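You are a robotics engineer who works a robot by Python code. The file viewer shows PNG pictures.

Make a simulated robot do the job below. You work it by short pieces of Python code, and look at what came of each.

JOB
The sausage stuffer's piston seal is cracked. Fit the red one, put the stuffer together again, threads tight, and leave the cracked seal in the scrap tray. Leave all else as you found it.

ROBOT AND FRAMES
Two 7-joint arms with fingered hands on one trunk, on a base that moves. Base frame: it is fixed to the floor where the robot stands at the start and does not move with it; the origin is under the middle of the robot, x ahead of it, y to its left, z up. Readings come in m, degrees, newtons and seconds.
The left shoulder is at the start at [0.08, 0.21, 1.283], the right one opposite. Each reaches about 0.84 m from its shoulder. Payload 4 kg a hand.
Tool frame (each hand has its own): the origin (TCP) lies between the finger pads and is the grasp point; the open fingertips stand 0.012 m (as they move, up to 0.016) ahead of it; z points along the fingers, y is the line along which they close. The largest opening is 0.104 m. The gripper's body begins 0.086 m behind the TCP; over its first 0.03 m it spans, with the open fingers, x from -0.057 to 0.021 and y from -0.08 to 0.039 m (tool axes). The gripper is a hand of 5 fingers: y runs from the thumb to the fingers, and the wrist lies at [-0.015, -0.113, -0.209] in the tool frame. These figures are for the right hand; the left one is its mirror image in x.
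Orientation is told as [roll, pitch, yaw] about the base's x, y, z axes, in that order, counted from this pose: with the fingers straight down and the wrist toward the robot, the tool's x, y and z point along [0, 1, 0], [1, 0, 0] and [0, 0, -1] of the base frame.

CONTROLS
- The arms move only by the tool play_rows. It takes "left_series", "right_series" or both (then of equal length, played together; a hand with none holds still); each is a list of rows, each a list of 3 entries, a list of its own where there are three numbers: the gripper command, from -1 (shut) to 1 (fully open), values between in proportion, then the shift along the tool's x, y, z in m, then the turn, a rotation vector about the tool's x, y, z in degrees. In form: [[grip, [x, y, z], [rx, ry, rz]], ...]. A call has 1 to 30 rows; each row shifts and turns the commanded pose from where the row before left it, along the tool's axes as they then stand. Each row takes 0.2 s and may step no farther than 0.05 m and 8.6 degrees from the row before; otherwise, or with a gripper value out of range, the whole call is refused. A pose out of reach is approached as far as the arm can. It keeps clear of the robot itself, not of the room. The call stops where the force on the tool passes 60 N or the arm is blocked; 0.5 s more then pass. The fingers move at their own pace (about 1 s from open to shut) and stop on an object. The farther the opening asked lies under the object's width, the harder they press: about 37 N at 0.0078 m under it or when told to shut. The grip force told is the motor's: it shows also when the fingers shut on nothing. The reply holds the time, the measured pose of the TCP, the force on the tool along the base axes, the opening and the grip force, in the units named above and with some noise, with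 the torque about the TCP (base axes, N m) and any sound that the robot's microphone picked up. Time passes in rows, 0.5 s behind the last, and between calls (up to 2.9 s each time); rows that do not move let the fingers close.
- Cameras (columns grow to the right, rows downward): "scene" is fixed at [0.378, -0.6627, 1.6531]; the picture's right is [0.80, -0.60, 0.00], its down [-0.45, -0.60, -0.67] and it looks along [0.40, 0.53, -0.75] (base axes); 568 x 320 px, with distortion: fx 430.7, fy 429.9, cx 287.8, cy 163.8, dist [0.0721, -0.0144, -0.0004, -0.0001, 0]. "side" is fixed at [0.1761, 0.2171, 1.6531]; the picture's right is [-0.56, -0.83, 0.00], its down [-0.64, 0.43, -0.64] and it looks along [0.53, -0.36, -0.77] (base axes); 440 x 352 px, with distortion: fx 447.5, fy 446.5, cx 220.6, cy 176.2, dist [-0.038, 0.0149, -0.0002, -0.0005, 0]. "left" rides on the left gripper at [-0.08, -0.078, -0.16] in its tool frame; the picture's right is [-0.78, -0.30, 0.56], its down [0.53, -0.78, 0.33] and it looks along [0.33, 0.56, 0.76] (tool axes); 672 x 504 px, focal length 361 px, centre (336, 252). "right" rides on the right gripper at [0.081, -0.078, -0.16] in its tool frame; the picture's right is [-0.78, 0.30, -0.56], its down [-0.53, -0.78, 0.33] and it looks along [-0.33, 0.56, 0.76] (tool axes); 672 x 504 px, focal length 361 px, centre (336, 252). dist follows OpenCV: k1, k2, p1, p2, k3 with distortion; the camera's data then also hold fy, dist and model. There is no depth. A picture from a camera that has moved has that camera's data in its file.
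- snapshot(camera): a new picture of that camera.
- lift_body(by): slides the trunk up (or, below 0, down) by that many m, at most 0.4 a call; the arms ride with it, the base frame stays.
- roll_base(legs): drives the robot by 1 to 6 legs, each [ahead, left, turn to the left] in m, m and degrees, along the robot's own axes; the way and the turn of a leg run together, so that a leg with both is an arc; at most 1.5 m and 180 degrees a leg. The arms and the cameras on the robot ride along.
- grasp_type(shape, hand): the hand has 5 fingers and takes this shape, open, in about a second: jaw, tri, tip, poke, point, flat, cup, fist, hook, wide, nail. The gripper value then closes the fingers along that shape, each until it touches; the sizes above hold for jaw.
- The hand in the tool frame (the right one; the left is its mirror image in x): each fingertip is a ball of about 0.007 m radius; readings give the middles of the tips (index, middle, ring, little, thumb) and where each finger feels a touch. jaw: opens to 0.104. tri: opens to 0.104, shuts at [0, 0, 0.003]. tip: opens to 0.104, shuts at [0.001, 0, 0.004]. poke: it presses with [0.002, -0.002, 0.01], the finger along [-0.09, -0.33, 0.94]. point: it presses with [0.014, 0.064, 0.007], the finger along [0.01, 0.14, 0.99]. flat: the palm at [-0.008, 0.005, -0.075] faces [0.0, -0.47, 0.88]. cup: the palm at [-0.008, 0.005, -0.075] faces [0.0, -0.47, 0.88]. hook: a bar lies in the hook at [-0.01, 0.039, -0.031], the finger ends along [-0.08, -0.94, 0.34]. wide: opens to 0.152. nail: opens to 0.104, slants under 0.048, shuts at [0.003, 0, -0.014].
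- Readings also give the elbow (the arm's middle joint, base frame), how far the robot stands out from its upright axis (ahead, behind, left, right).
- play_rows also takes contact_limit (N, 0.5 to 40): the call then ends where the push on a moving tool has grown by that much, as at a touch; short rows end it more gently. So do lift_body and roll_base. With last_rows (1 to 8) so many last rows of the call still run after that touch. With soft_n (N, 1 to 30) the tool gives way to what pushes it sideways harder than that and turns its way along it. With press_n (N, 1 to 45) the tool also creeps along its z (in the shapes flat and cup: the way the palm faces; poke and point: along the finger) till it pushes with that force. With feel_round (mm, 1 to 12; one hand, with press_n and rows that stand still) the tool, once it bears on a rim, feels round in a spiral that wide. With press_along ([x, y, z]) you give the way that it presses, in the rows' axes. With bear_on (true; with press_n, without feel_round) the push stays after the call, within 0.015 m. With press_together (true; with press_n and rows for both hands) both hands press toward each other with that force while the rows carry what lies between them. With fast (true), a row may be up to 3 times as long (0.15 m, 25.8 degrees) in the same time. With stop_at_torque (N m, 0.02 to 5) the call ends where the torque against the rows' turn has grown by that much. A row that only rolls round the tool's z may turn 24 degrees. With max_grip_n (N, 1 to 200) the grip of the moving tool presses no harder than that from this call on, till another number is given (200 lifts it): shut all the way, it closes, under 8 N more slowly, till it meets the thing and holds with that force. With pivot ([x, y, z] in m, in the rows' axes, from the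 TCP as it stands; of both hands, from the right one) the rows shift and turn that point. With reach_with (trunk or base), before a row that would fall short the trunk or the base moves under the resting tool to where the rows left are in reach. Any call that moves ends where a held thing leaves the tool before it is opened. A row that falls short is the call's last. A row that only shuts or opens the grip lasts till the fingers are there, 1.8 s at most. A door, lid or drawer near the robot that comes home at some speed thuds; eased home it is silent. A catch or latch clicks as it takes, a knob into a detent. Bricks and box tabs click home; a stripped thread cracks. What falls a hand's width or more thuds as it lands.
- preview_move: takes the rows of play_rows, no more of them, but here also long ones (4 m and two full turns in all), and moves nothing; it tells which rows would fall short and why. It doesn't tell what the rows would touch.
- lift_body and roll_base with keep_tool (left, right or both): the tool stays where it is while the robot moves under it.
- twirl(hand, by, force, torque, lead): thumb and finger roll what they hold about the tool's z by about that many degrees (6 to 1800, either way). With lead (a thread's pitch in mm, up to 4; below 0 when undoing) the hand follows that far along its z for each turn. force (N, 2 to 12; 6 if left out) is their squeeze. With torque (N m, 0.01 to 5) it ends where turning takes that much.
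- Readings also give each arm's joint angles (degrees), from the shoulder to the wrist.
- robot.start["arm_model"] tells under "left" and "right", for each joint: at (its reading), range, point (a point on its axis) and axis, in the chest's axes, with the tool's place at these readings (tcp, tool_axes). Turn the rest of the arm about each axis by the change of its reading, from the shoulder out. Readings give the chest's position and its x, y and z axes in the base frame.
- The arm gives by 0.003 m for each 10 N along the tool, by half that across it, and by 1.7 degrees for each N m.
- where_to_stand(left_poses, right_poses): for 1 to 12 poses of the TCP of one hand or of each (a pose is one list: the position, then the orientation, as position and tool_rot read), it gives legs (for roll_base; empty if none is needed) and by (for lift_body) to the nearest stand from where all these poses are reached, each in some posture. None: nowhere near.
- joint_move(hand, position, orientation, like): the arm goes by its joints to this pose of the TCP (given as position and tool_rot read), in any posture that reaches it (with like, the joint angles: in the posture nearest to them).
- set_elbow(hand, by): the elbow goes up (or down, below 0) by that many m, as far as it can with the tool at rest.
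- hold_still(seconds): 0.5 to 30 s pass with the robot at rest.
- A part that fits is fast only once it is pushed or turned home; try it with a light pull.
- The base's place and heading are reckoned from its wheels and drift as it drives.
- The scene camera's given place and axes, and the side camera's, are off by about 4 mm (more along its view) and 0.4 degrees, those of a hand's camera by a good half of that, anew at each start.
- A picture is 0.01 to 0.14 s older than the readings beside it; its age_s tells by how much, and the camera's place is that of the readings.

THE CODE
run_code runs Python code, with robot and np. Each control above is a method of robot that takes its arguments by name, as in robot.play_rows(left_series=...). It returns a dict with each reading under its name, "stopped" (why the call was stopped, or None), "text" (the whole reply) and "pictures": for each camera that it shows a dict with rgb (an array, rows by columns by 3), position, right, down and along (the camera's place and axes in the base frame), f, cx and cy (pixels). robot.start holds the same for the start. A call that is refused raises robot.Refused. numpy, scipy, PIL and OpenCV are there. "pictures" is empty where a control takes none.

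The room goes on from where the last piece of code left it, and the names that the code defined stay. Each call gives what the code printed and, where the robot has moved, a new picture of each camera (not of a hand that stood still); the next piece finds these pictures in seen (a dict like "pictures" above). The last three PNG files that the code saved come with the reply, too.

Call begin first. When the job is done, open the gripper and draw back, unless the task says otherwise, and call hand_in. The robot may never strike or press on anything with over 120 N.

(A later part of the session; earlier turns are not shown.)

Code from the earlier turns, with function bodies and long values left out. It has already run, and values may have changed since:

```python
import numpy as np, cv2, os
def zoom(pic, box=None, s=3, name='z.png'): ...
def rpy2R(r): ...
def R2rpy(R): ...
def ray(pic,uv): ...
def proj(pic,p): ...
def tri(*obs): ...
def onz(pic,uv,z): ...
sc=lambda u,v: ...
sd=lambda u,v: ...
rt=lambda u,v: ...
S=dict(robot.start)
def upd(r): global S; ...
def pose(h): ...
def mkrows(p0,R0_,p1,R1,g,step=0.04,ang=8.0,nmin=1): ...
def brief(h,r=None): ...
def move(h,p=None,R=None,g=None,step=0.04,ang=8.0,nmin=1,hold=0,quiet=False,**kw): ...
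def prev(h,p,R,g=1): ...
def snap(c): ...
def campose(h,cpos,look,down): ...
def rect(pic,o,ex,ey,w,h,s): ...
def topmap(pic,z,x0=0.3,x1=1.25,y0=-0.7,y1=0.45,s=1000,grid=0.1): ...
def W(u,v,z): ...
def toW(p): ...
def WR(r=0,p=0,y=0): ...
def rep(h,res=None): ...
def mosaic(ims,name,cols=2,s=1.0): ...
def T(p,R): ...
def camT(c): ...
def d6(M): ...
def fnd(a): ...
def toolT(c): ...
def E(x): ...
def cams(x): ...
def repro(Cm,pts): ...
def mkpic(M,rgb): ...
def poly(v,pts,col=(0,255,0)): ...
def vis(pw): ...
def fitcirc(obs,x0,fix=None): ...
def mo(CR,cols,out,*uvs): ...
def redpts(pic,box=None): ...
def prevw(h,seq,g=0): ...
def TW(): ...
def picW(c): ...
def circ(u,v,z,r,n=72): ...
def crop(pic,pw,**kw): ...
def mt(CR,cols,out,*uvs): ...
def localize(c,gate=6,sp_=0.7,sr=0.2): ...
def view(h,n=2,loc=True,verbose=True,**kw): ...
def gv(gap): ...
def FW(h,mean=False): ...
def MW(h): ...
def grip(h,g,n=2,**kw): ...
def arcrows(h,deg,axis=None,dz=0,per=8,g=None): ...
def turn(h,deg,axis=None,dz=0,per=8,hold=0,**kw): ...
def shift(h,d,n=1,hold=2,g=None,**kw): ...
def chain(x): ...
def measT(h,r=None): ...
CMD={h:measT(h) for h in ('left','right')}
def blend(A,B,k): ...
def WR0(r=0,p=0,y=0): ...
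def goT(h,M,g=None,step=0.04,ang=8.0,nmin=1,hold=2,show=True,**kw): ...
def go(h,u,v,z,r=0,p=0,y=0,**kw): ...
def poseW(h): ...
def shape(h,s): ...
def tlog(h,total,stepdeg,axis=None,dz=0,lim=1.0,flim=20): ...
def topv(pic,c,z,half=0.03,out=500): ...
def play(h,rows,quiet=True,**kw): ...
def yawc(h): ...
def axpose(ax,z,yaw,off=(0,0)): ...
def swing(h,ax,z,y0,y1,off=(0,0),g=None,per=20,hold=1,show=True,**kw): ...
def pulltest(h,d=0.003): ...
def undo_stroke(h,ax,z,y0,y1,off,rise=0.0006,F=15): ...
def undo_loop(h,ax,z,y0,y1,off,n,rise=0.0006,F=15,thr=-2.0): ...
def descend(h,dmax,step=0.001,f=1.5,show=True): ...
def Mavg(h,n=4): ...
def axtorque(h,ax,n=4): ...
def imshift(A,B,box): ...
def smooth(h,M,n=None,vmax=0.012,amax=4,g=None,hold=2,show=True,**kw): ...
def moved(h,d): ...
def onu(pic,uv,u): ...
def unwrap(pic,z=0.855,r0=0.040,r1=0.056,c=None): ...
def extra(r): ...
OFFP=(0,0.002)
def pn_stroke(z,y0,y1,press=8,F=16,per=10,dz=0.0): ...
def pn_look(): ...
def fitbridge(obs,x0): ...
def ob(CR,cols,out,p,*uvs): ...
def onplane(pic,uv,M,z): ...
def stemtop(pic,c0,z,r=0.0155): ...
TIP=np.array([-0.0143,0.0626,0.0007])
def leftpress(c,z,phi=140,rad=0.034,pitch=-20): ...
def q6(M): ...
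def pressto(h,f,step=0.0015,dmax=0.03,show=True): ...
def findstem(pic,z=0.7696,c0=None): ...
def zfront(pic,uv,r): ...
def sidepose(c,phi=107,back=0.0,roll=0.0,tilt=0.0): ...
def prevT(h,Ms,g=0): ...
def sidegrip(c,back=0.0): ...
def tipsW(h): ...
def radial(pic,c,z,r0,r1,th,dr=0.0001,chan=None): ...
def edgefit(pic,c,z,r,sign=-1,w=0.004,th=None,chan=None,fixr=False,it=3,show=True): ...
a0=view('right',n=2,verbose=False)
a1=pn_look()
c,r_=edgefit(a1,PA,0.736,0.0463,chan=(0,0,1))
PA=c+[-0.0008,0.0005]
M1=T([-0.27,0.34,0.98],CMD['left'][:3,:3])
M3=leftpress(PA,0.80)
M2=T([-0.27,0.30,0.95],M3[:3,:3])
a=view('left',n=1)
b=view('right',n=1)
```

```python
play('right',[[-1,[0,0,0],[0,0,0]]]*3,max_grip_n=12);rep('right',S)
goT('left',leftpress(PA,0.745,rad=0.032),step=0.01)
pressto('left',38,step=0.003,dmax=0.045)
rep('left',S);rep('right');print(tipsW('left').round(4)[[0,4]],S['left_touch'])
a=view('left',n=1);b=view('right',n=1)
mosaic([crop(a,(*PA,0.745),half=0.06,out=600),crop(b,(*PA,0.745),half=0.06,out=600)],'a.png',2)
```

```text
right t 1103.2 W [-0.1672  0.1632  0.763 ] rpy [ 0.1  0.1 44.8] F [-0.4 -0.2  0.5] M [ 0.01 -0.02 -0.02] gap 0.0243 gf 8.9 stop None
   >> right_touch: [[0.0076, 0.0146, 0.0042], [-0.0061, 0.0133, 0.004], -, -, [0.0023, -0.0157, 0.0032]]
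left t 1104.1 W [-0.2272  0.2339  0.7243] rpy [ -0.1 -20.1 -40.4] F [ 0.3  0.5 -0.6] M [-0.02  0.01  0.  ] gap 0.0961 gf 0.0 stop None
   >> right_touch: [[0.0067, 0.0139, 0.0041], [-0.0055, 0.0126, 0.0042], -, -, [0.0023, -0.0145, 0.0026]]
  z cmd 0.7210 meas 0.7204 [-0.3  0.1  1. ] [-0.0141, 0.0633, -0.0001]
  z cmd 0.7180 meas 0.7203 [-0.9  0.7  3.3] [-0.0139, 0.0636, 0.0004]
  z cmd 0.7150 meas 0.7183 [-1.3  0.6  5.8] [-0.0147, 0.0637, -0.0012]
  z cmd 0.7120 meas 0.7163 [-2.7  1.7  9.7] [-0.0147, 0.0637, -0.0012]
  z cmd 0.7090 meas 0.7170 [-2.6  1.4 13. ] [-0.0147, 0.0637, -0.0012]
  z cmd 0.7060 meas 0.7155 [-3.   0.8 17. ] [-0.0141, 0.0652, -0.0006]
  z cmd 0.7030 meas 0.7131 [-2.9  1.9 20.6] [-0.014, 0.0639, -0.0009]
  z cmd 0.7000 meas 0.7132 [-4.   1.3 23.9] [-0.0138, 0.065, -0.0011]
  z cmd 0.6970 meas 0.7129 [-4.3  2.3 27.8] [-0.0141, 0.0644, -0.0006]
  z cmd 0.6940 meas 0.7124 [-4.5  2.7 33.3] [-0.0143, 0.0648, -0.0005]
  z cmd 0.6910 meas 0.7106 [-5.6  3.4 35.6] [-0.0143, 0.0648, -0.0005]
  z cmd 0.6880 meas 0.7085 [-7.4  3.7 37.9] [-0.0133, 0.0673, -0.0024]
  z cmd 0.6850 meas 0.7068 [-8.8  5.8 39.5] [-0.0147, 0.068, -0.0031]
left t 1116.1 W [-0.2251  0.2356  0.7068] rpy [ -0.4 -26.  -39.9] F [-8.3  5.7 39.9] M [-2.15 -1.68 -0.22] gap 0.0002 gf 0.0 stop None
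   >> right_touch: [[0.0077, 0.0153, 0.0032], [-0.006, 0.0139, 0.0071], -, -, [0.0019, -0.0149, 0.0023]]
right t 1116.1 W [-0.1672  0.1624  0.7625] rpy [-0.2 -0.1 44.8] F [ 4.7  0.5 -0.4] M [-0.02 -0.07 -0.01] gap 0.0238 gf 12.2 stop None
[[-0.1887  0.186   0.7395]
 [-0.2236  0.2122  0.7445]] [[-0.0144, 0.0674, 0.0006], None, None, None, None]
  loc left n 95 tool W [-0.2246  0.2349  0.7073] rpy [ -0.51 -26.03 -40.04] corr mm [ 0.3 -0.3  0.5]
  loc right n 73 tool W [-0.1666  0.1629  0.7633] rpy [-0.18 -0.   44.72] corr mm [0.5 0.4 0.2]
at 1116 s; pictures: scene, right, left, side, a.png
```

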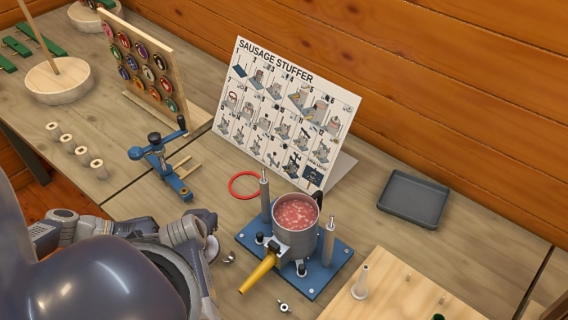

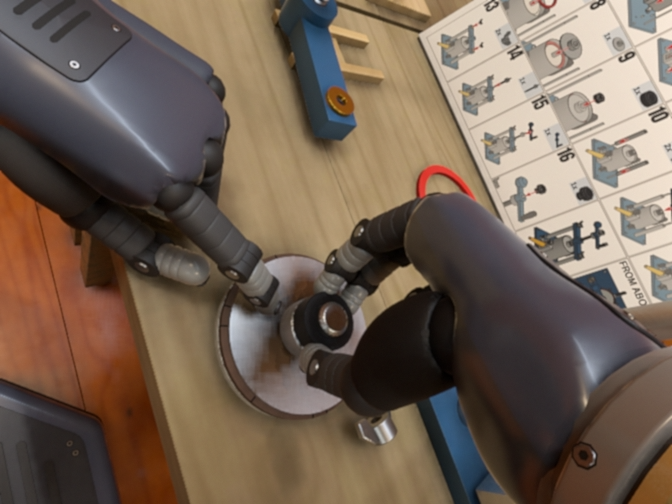

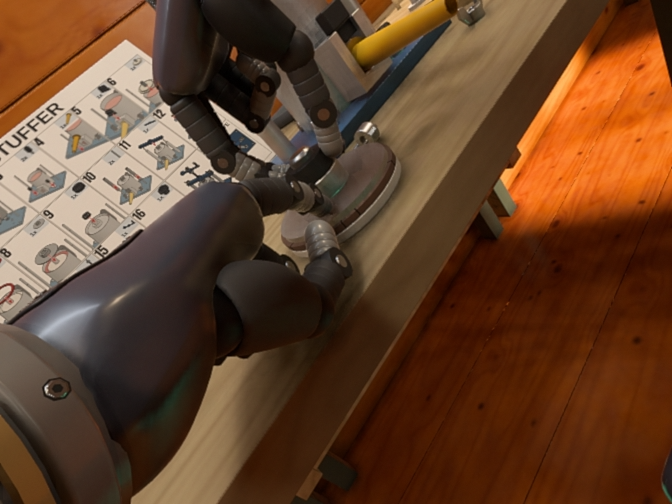

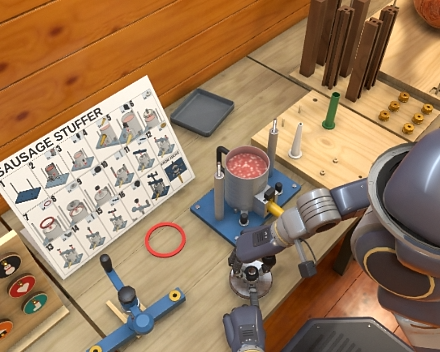

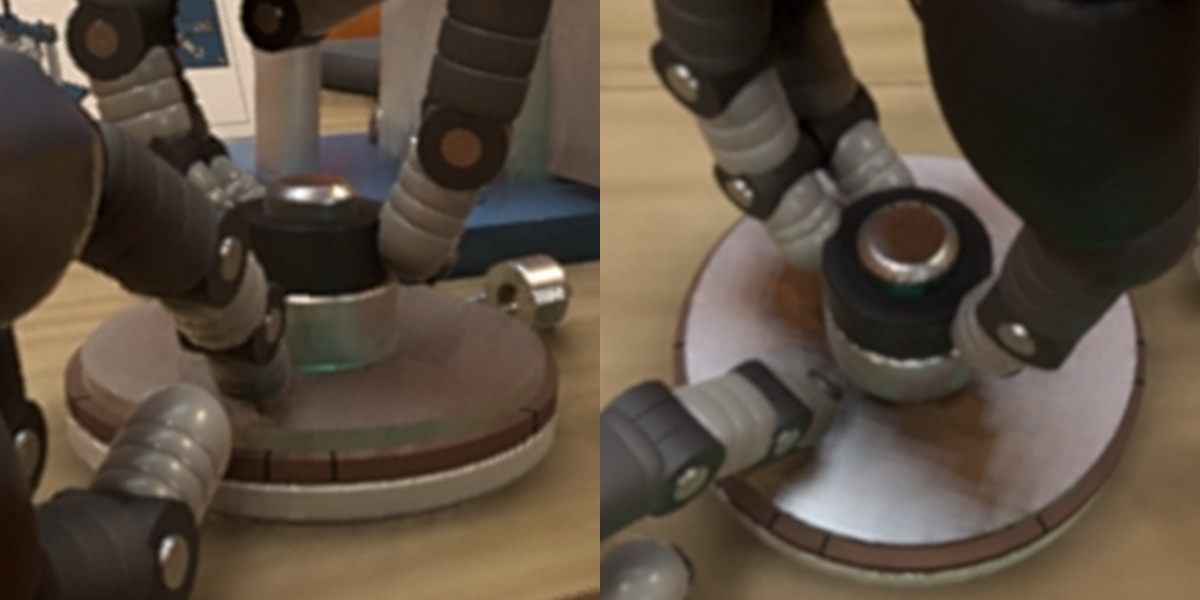

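```python
shift('left',[-0.004,0.003,0],hold=1)
play('right',[[gv(0.04),[0,0,0],[0,0,0]]]*1)
b=view('right',n=2,verbose=False);c,r_=edgefit(b,PA,0.736,0.0463,chan=(0,0,1))
c2,_=edgefit(b,c,0.764,0.0155,sign=1,w=0.003,th=np.arange(-80,90,4),fixr=True)
b0=b;l0=view('left',n=2,verbose=False)
print(b['tool'][:3,3].round(4));rep('left');rep('right')
mosaic([crop(b,(*PA,0.745),half=0.06,out=600,draw=[circ(*c2,0.764,0.0155)]),crop(l0,(*PA,0.745),half=0.06,out=600,draw=[circ(*c2,0.764,0.0155)])],'a.png',2)
```

```text
left t 1116.6 W [-0.2255  0.2366  0.7063] rpy [ -0.4 -25.8 -40. ] F [-5.   1.9 37.4] M [-2.02 -1.6  -0.18] gap 0.0002 gf 0.0 stop None
   >> right_touch: [[0.0067, 0.015, 0.0036], [-0.0063, 0.0141, 0.0062], -, -, [0.001, -0.015, 0.0026]]
  edgefit c [-0.1664  0.1633] r 0.0463 inliers 53 / 90 rms 0.14
  edgefit c [-0.1671  0.1641] r 0.0155 inliers 36 / 43 rms 0.15
[-0.1661  0.1638  0.7629]
left t 1118.7 W [-0.2259  0.237   0.7063] rpy [ -0.4 -25.4 -39.8] F [-2.8  1.3 35.9] M [-1.93 -1.45 -0.04] gap 0.0002 gf 0.1 stop None
right t 1118.7 W [-0.1673  0.1631  0.7628] rpy [-0.1  0.  44.8] F [-0.6 -0.1 -1.5] M [-0.01 -0.02  0.02] gap 0.0408 gf 0.1 stop None
at 1119 s; pictures: scene, right, side, a.png
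```

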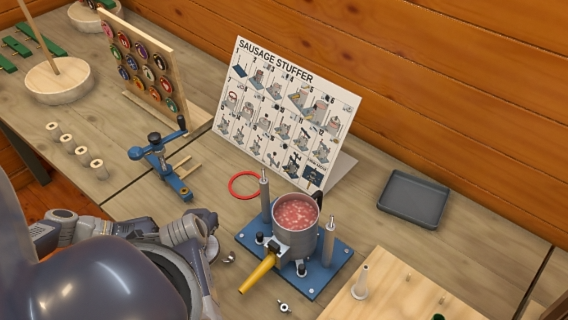

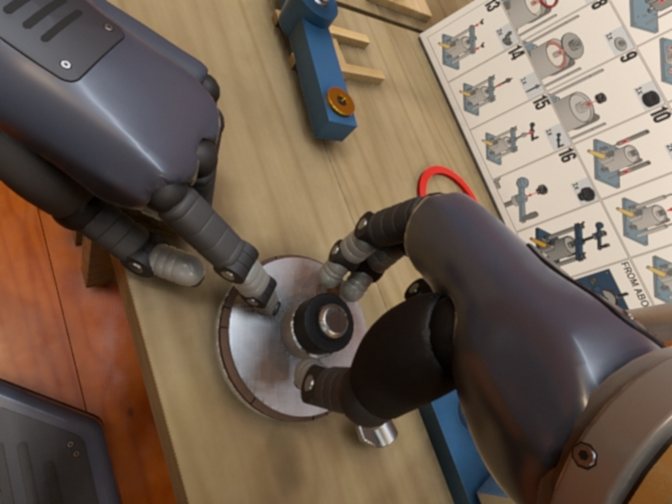

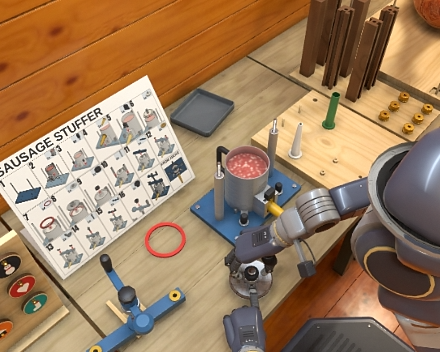

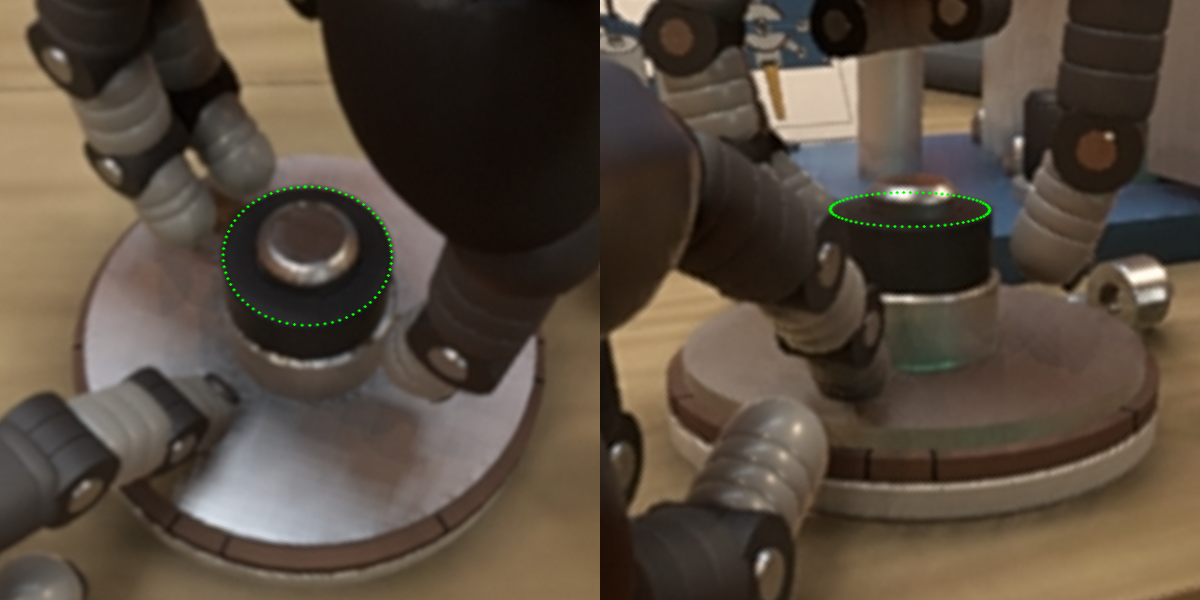

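```python
shift('right',[-0.0008,0.0002,0],hold=0)
play('right',[[-1,[0,0,0],[0,0,0]]]*2,max_grip_n=16);rep('right',S)
r=play('right',[[-1,[0,0,0],[0,0,0]]]*2+[[-1,[0,0,0],[0,0,-22]]]*2,max_grip_n=32,stop_at_torque=0.8);rep('right',r);rep('left')
print(S['right_fingertips'])
l1=view('left',n=1,verbose=False)
play('right',[[gv(0.04),[0,0,0],[0,0,0]]]*1,max_grip_n=16)
l2=view('left',n=2,verbose=False);rep('left')
mosaic([crop(x,(*PA,0.745),half=0.06,out=450) for x in (l0,l1,l2)],'a.png',3)
```

```text
right t 1119.3 W [-0.1679  0.1647  0.7622] rpy [-0.1  0.  44.8] F [-0.1 -0.2  0.5] M [0.01 0.02 0.01] gap 0.0408 gf 0.1 stop None
right t 1121.0 W [-0.1677  0.1644  0.7621] rpy [-0.1  0.  44.8] F [ 0.9 -1.1 -0.3] M [0.02 0.01 0.03] gap 0.0241 gf 12.2 stop None
   >> right_touch: [[0.008, 0.014, 0.0037], [-0.0057, 0.0142, 0.0036], -, -, [0.0017, -0.0158, 0.0038]]
right t 1122.3 W [-0.1623  0.1642  0.7623] rpy [-0.4 -0.2 88.3] F [ 8.9  1.3 -0.3] M [ 0.06 -0.15 -0.33] gap 0.0196 gf 31.8 stop None
   >> right_touch: [[0.0094, 0.016, 0.0036], [-0.006, 0.0099, 0.0083], -, -, [0.0092, -0.0143, 0.0016]]
left t 1122.3 W [-0.2245  0.2376  0.7055] rpy [ -0.5 -25.6 -39.8] F [-3.2  1.8 37.4] M [-1.92 -1.44 -0.09] gap 0.0002 gf 0.1 stop None
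[[0.0093, 0.0198, 0.0043], [-0.0094, 0.013, 0.0026], [-0.0249, -0.0044, -0.065], [-0.038, -0.0062, -0.0704], [0.0113, -0.0178, 0.0025]]
left t 1124.2 W [-0.2249  0.2372  0.7056] rpy [ -0.3 -25.4 -39.8] F [-1.5  1.9 36.1] M [-1.92 -1.47 -0.02] gap 0.0002 gf 0.2 stop None
at 1124 s; pictures: scene, right, side, a.png
```

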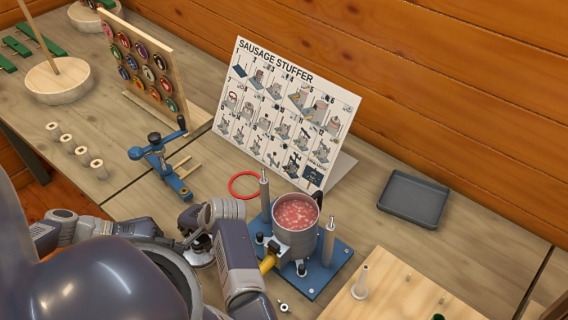

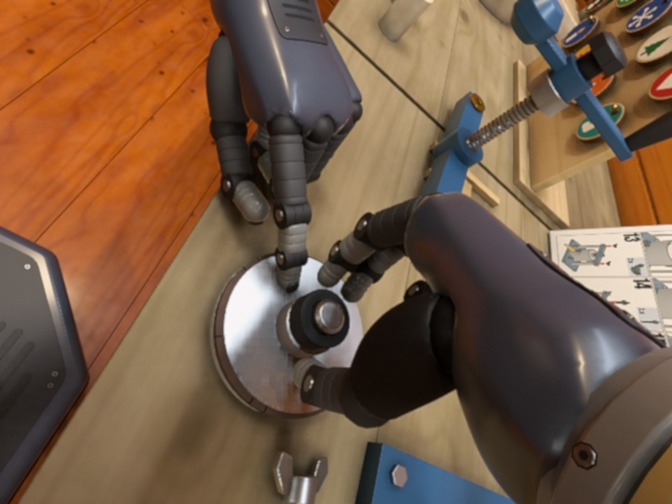

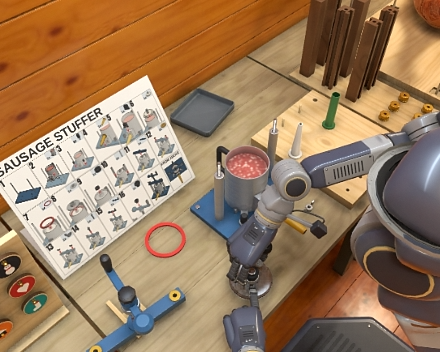

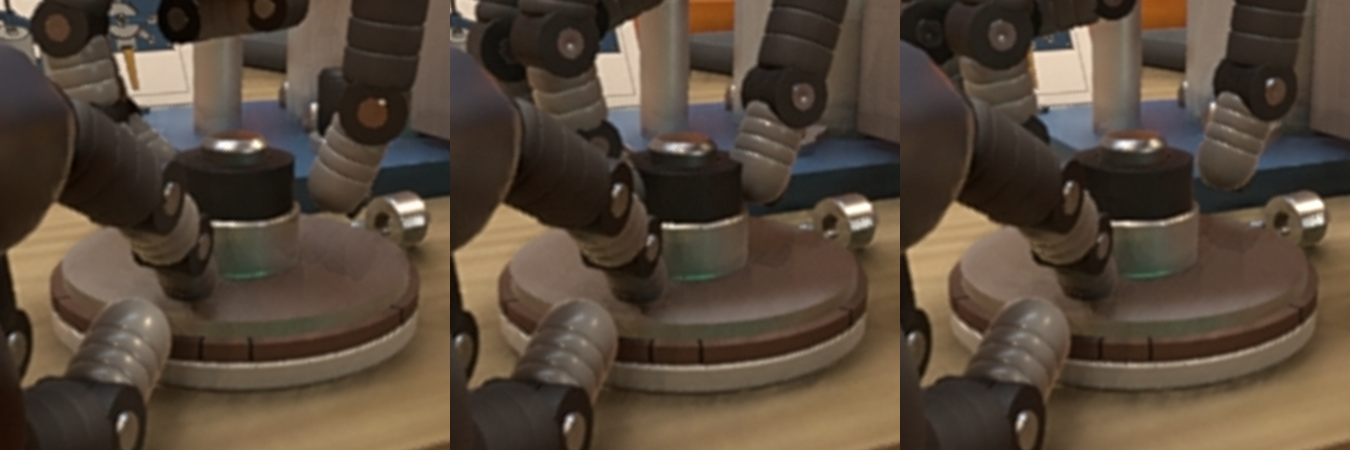

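```python
PA=np.array([-0.1675,0.1642])
def nutstroke(y0,y1,F,per,z=0.7625,tq=None,pre=1,off=(0,0),rel=True,show=True):
    if S['right_finger_gap']<0.036: play('right',[[gv(0.04),[0,0,0],[0,0,0]]]*1)
    swing('right',PA,z,yawc('right'),y0,off,show=False)
    play('right',[[-1,[0,0,0],[0,0,0]]]*1,max_grip_n=min(F,16))
    n=int(np.ceil(abs(y1-y0)/per));kw={} if tq is None else dict(stop_at_torque=tq)
    r=play('right',[[-1,[0,0,0],[0,0,0]]]*pre+[[-1,[0,0,0],[0,0,float(-(y1-y0)/n)]]]*n,max_grip_n=F,**kw)
    if show: rep('right',r);print('   tips',[S['right_fingertips'][i] for i in (0,1,4)])
    if rel: play('right',[[gv(0.04),[0,0,0],[0,0,0]]]*1,max_grip_n=16)
    return r
nutstroke(45,90,18,11.3,tq=0.22);
```

```text
right t 1128.7 W [-0.1686  0.164   0.7621] rpy [-0.  -0.4 79.2] F [-0.8  2.9  0.3] M [-0.02 -0.03 -0.09] gap 0.0215 gf 18.0 stop stopped in row 5 (right hand): the torque grew by the amount asked; the commanded pose is now the measured one
   >> right_touch: [[0.0063, 0.0127, 0.0039], [-0.0074, 0.0132, 0.0036], -, -, [0.0016, -0.0136, 0.0029]]
   >> stopped in row 5 (right hand): the torque grew by the amount asked; the commanded pose is now the measured one
   tips [[0.0103, 0.0167, 0.0032], [-0.0095, 0.0182, 0.0038], [0.0039, -0.0188, 0.0034]]
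at 1131 s; pictures: scene, right, left, side
```

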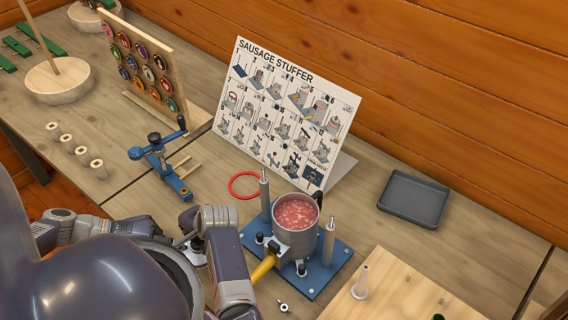

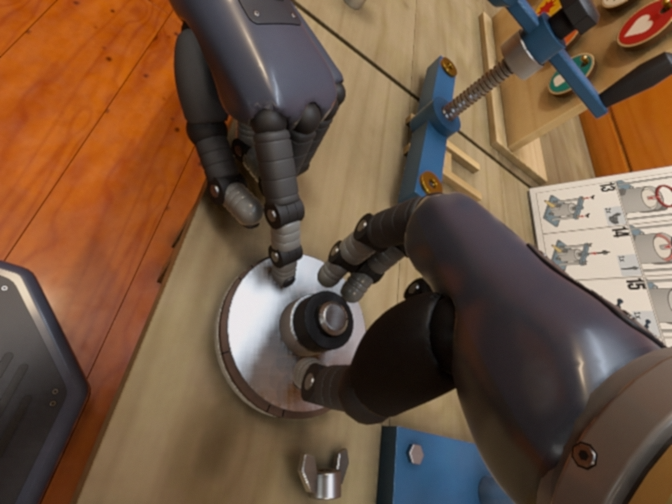

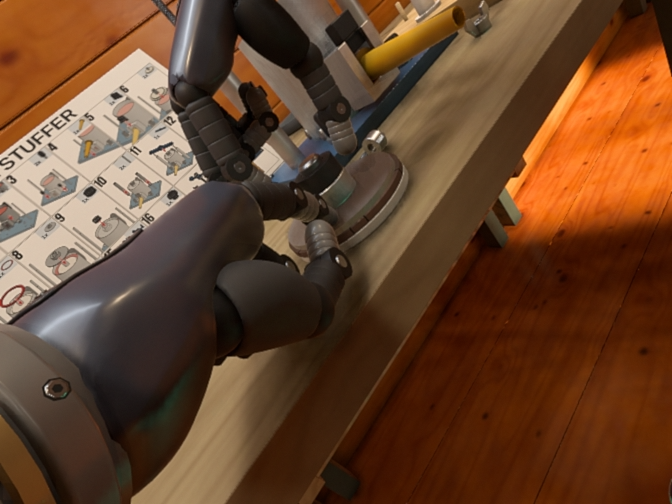

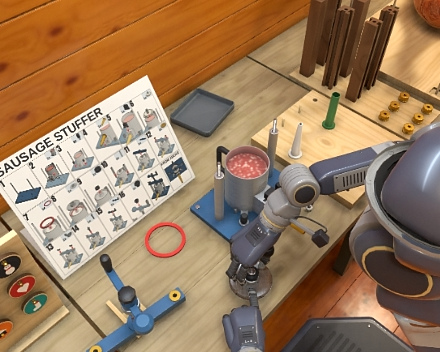

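```python
swing('right',PA,0.7625,yawc('right'),60,(0,0),show=False)
b=view('right',n=8,verbose=False);l=view('left',n=8,verbose=False)
def enh(im,lo=None,hi=None):
    g=im.astype(float);lo=np.percentile(g,2) if lo is None else lo;hi=np.percentile(g,98) if hi is None else hi
    return (255*np.clip((g-lo)/(hi-lo),0,1)).astype(np.uint8)
A_=crop(b,(*PA,0.76),half=0.022,out=600)['rgb'];B_=crop(l,(*PA,0.757),half=0.022,out=600)['rgb']
mosaic([enh(A_,10,60),enh(B_,10,60),enh(A_,40,160),enh(B_,20,160)],'a.png',2)
```

```text
at 1132 s; pictures: scene, right, side, a.png
```

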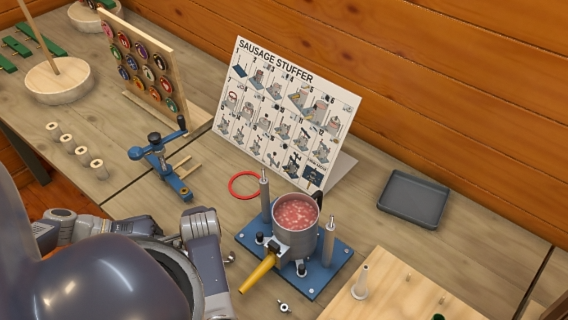

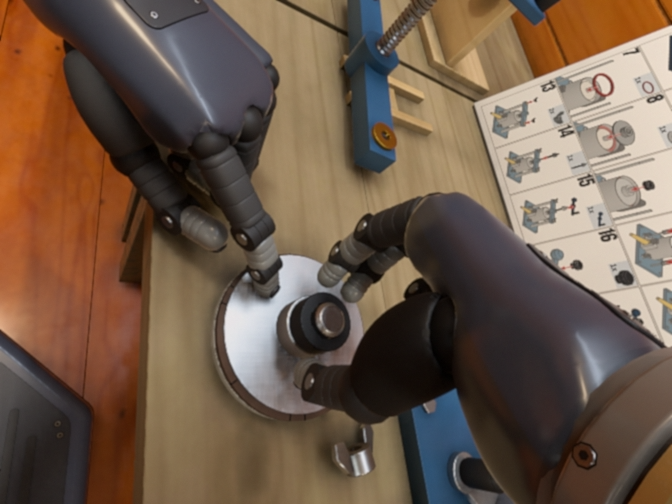

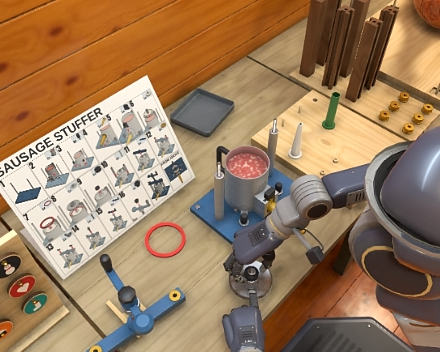

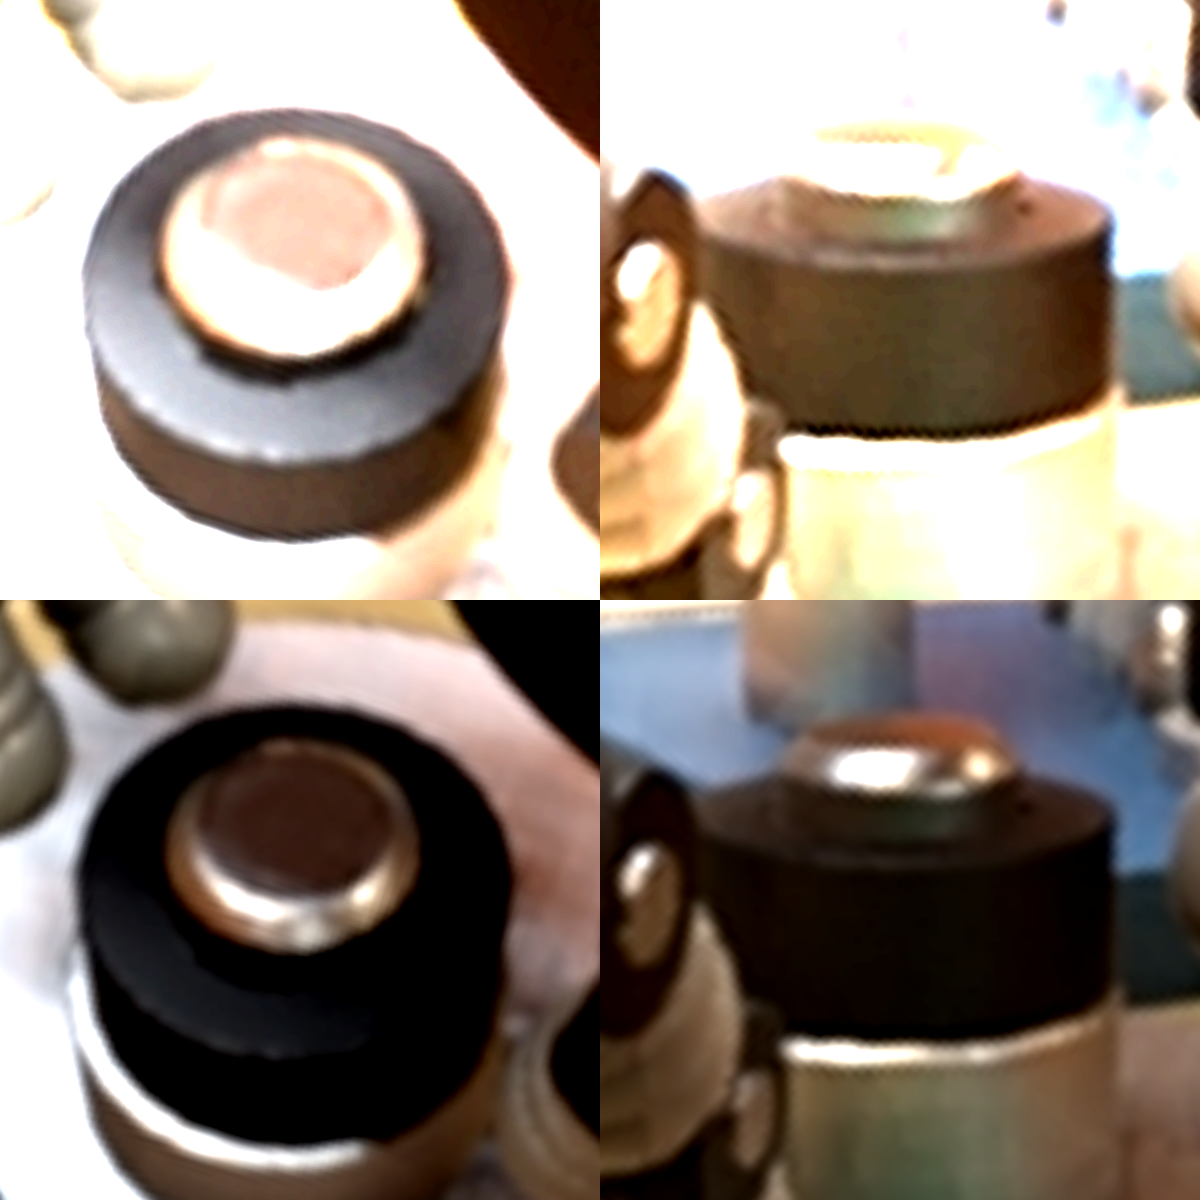

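```python
import json,glob
j=json.load(open(sorted(glob.glob('pics/*_right.json'))[5]));print(j)
tgt=W(0.19,0.29,0.83);res=[]
for f in sorted(glob.glob('pics/*_right.json')+glob.glob('pics/*_left.json')):
    j=json.load(open(f))
    try:
        p=np.array(j['position']);d=tgt-p;z=d@np.array(j['along'])
        x=336+361*(d@np.array(j['right']))/z;y=252+361*(d@np.array(j['down']))/z
        if z>0 and 20<x<650 and 20<y<480: res.append((round(float(z),3),f,round(x),round(y)))
    except Exception as e: pass
res.sort();print(res[:30])
```

```text
{'position': [0.2862, -0.145, 1.1994], 'right': [0.2969, -0.7772, 0.5548], 'down': [-0.7787, -0.5333, -0.3303], 'along': [0.5527, -0.334, -0.7635], 'f': 360.6, 'cx': 336.0, 'cy': 252.0, 'age_s': 0.028}
[(0.261, 'pics/012_left.json', 418, 426), (0.261, 'pics/013_left.json', 418, 426), (0.263, 'pics/010_left.json', 543, 293), (0.317, 'pics/007_left.json', 391, 231), (0.317, 'pics/008_left.json', 391, 231), (0.332, 'pics/125_left.json', 371, 24), (0.332, 'pics/126_left.json', 371, 24), (0.36, 'pics/917_right.json', 537, 42), (0.36, 'pics/918_right.json', 537, 42), (0.361, 'pics/844_right.json', 636, 194), (0.361, 'pics/845_right.json', 636, 194), (0.361, 'pics/846_right.json', 636, 194), (0.365, 'pics/922_right.json', 629, 199), (0.365, 'pics/923_right.json', 629, 199), (0.373, 'pics/1059_right.json', 603, 144), (0.373, 'pics/1060_right.json', 603, 144), (0.373, 'pics/1063_right.json', 603, 144), (0.375, 'pics/1084_right.json', 601, 144), (0.375, 'pics/1085_right.json', 601, 144), (0.375, 'pics/1086_right.json', 601, 144), (0.376, 'pics/1104_right.json', 582, 120), (0.376, 'pics/1105_right.json', 582, 120), (0.376, 'pics/1108_right.json', 582, 120), (0.383, 'pics/1284_right.json', 627, 180), (0.383, 'pics/1285_right.json', 627, 180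), (0.383, 'pics/1286_right.json', 627, 180), (0.383, 'pics/1287_right.json', 627, 180), (0.383, 'pics/1288_right.json', 627, 180), (0.383, 'pics/1289_right.json', 627, 180), (0.383, 'pics/1290_right.json', 627, 180)]
at 1132 s; pictures: none, as the robot has not moved
```

```python
LP=CMD['left'].copy()
shift('left',[0,0,0.04],n=8,hold=1)
goT('left',moved('left',[-0.04,0.04,0.04]),show=False)
go('right',PA[0],PA[1],0.83,0,0,60,show=False)
go('right',-0.05,0.21,0.85,0,0,30,show=False)
go('right',0.05,0.215,0.80,0,0,5)
b=view('right',n=6,verbose=False,loc=False)
mosaic([b],'a.png',1,s=2)
```

```text
(rebased by [  4.1   8.1 -18.5  -5.2  -0.2  -0.5] )
left t 1134.0 W [-0.2268  0.2398  0.7452] rpy [ -0.5 -25.3 -39.6] F [-0.7  0.4 -0.2] M [ 0.01  0.01 -0.02] gap 0.0002 gf 0.1 stop None
right t 1139.6 W [0.0501 0.2152 0.8006] rpy [-0.2  0.1  5.3] F [0.5 0.8 0.5] M [0.01 0.01 0.  ] gap 0.0378 gf 0.1 stop None
at 1140 s; pictures: scene, right, left, side, a.png
```

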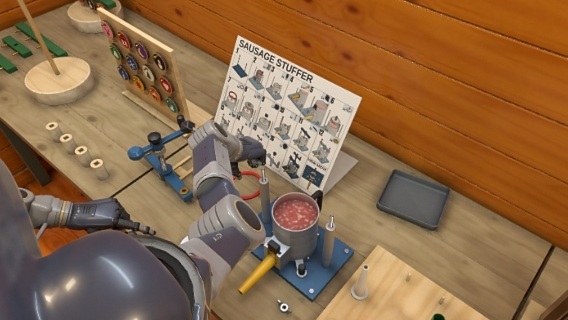

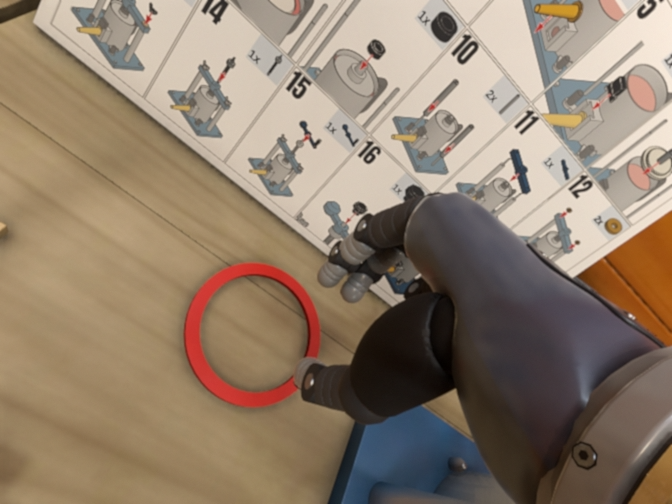

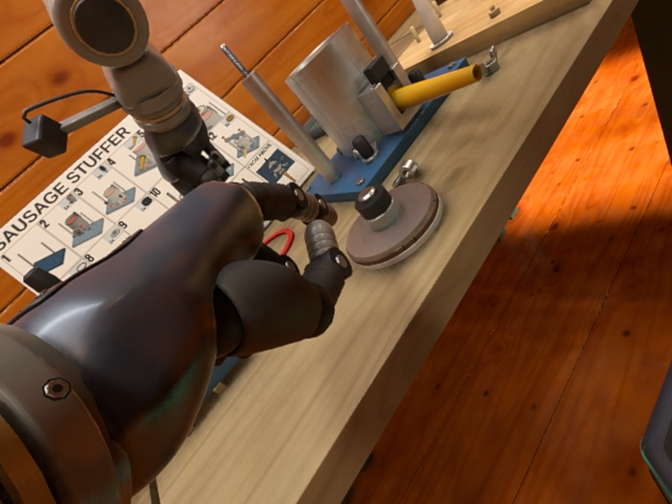

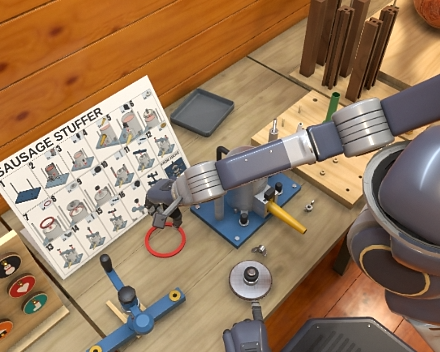

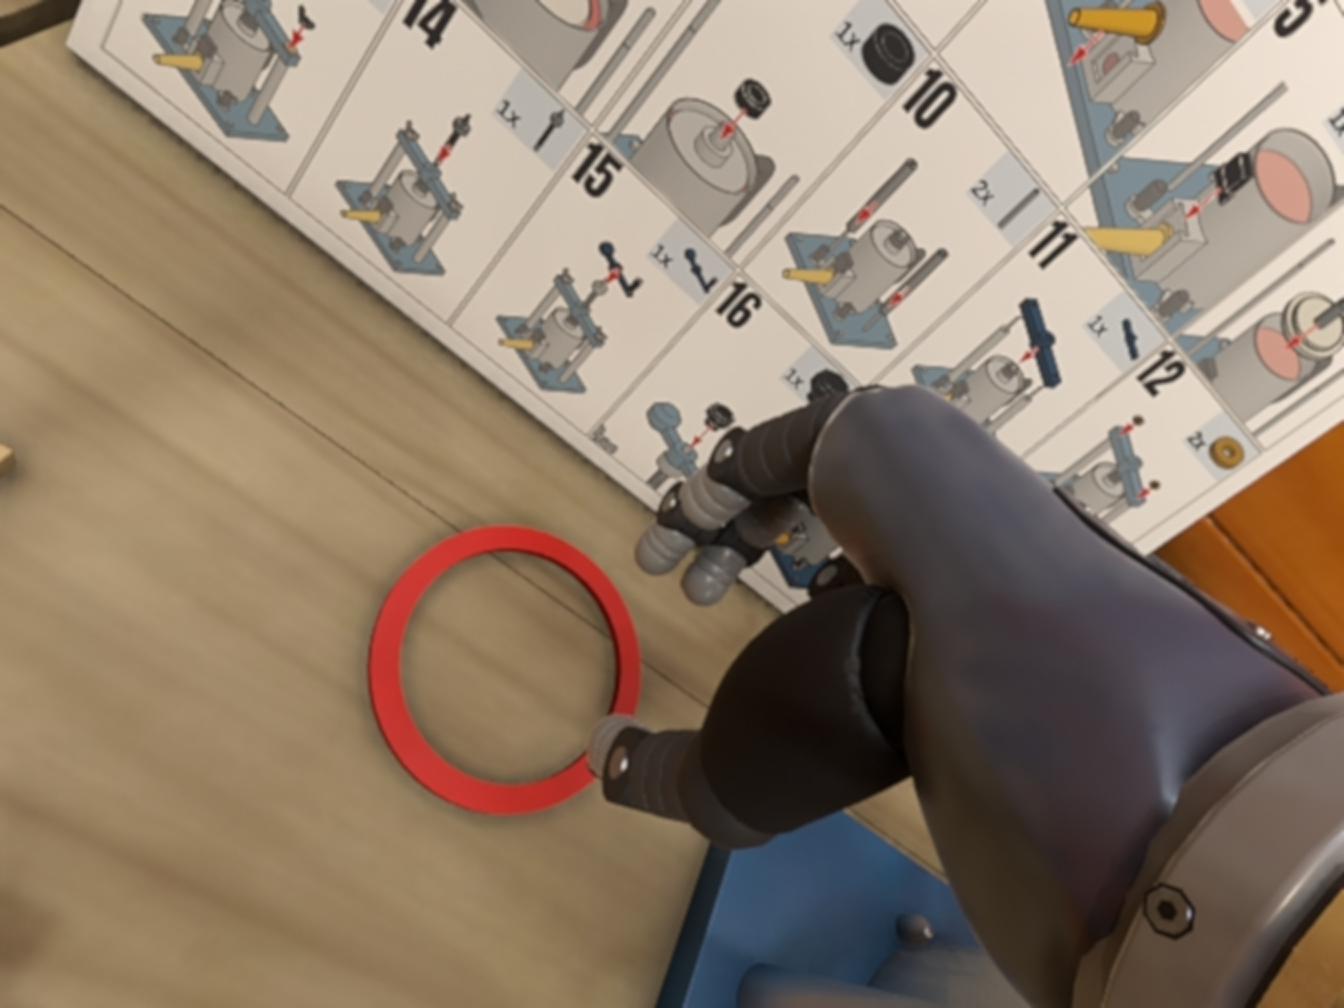

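```python
go('right',0.07,0.215,0.88,0,-15,8)
b1=view('right',n=6,verbose=False,loc=False)
go('right',0.09,0.20,0.97,0,-10,-8,show=False)
b2=view('right',n=6,verbose=False,loc=False)
mosaic([b1],'a.png',1,s=2);mosaic([b2],'b.png',1,s=2)
```

```text
right t 1140.8 W [0.0705 0.2155 0.8818] rpy [ -0.2 -15.2   8.2] F [0.4 0.2 0.6] M [ 0.01  0.03 -0.01] gap 0.0378 gf 0.0 stop None
at 1142 s; pictures: scene, right, side, a.png, b.png
```

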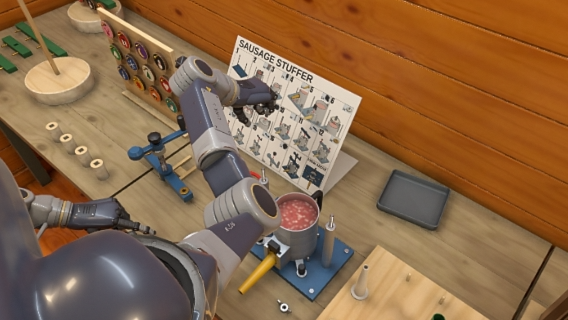

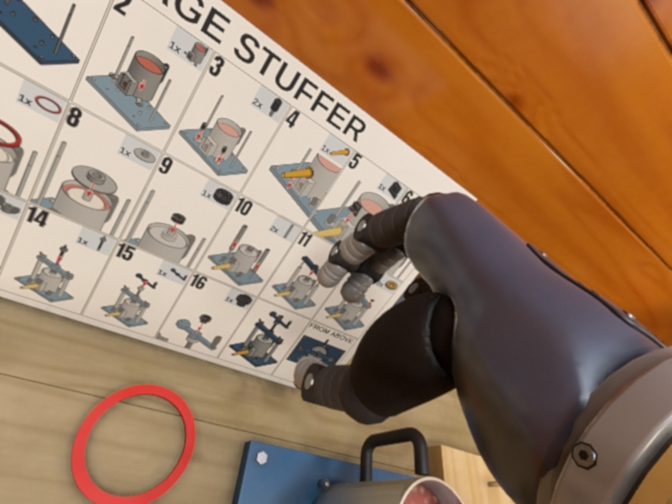

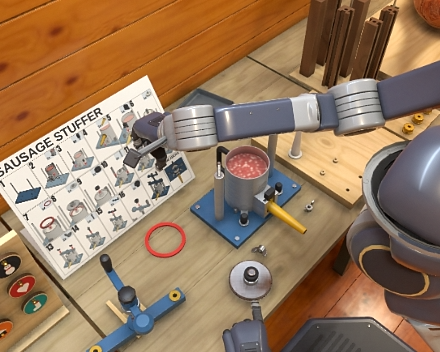

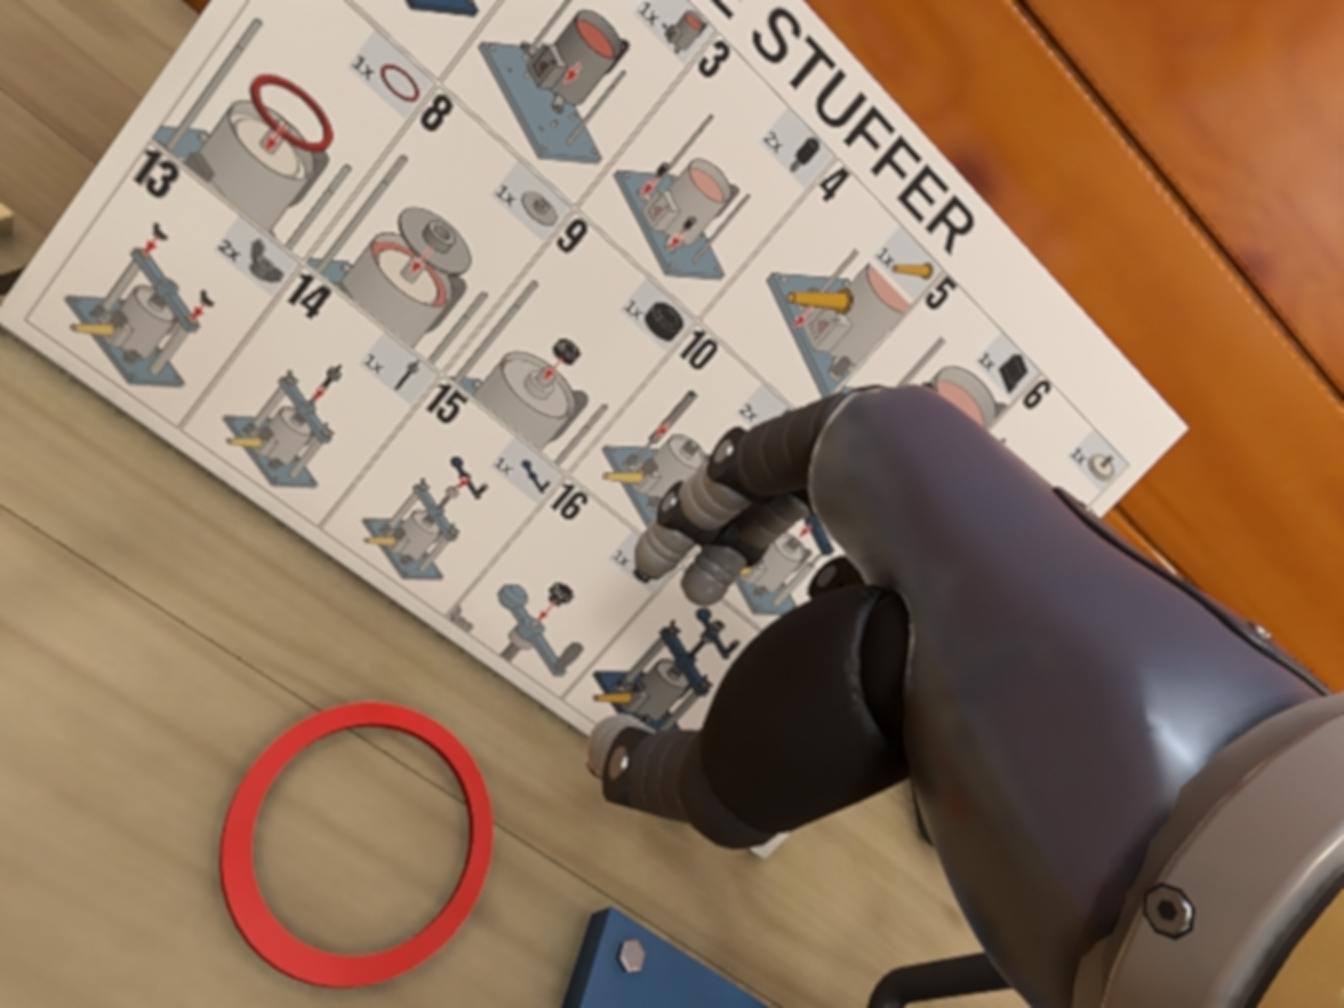

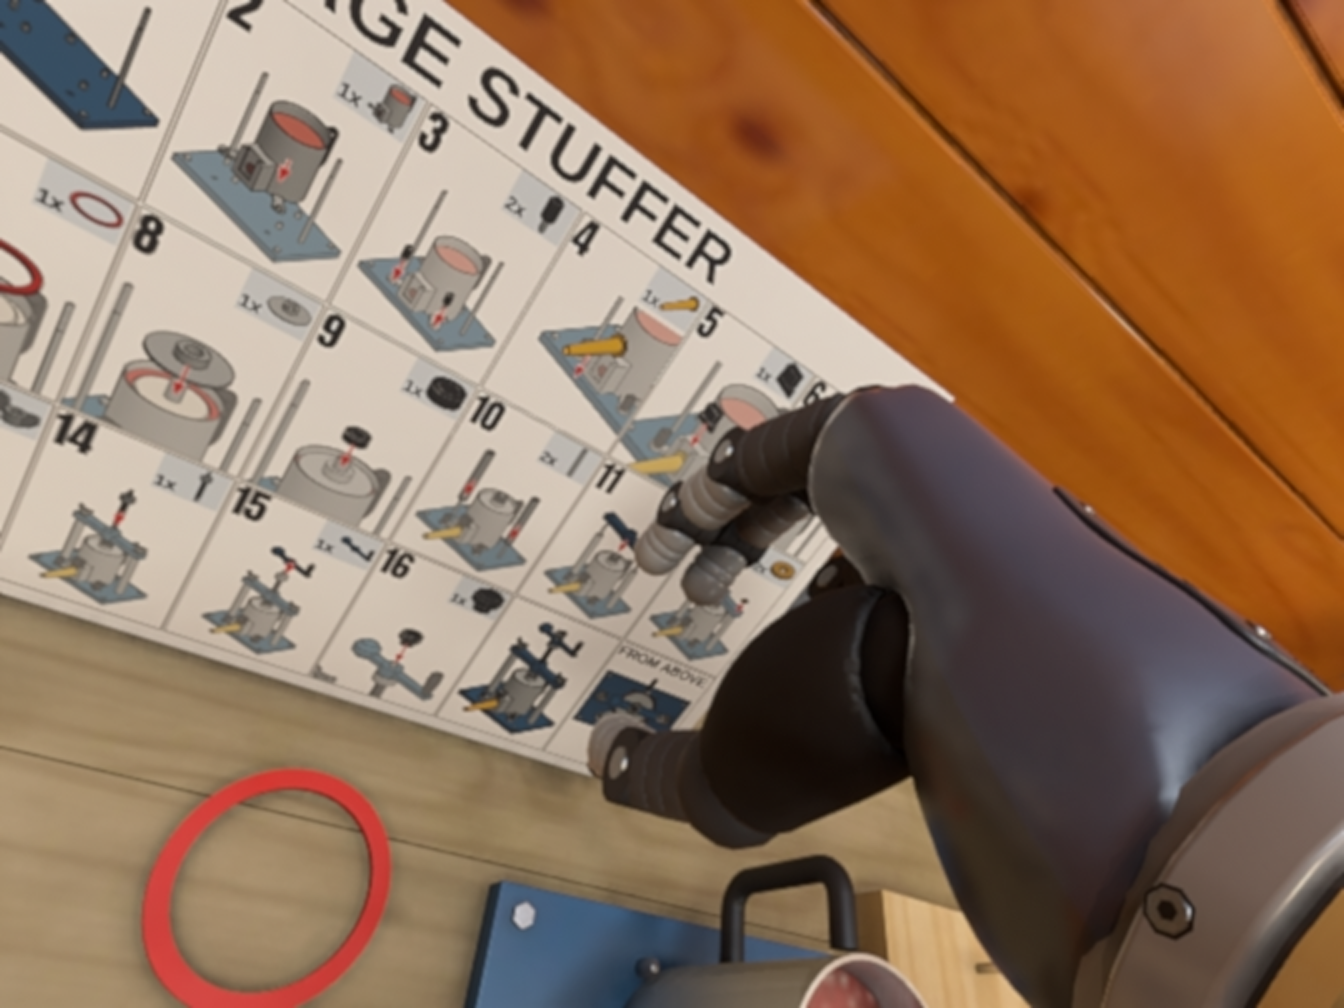

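```python
go('right',-0.06,0.19,0.97,0,0,30,show=False)
go('right',PA[0],PA[1],0.83,0,0,50,show=False,g=gv(0.048))
go('right',PA[0],PA[1],0.785,0,0,50)
b=view('right',n=3);c,r_=edgefit(b,PA,0.736,0.0463,chan=(0,0,1))
c2,_=edgefit(b,c,0.764,0.0155,sign=1,w=0.003,th=np.arange(-80,90,4),fixr=True)
PA=c2.copy()
go('right',PA[0]-0.0005,PA[1],0.7612,0,0,50,step=0.01)
goT('left',leftpress(PA,0.775,rad=0.028,pitch=-15),step=0.02)
print(tipsW('left').round(4)[[0,4]])
a=view('left',n=1);b=view('right',n=1)
mosaic([a,b],'a.png',2)
```

```text
right t 1146.2 W [-0.1667  0.1641  0.7847] rpy [-0.1 -0.3 49.8] F [-0.2 -0.8 -0.3] M [ 0.    0.01 -0.01] gap 0.046 gf 0.0 stop None
  loc right n 73 tool W [-0.1663  0.1642  0.7849] rpy [-0.02 -0.04 49.85] corr mm [ 0.3 -0.3 -0.2]
  edgefit c [-0.1684  0.167 ] r 0.0462 inliers 78 / 90 rms 0.11
  edgefit c [-0.1682  0.1661] r 0.0155 inliers 43 / 43 rms 0.11
right t 1147.5 W [-0.1675  0.167   0.7608] rpy [-0.1 -0.3 49.8] F [ 0.2 -0.  -0.5] M [ 0.02 -0.04  0.03] gap 0.046 gf 0.0 stop None
left t 1149.1 W [-0.2285  0.2349  0.7599] rpy [  0.1 -14.9 -40. ] F [ 0.   0.5 -0.8] M [-0.02 -0.02  0.  ] gap 0.0002 gf 0.0 stop None
[[-0.1909  0.1851  0.7766]
 [-0.2219  0.2068  0.7936]]
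  loc left n 148 tool W [-0.2286  0.2347  0.7594] rpy [  0.03 -14.98 -40.06] corr mm [-0.2 -0.3 -0.3]
  loc right n 58 tool W [-0.1677  0.1662  0.761 ] rpy [-0.04 -0.03 49.79] corr mm [ 0.1 -0.3 -0.1]
at 1149 s; pictures: scene, right, left, side, a.png
```

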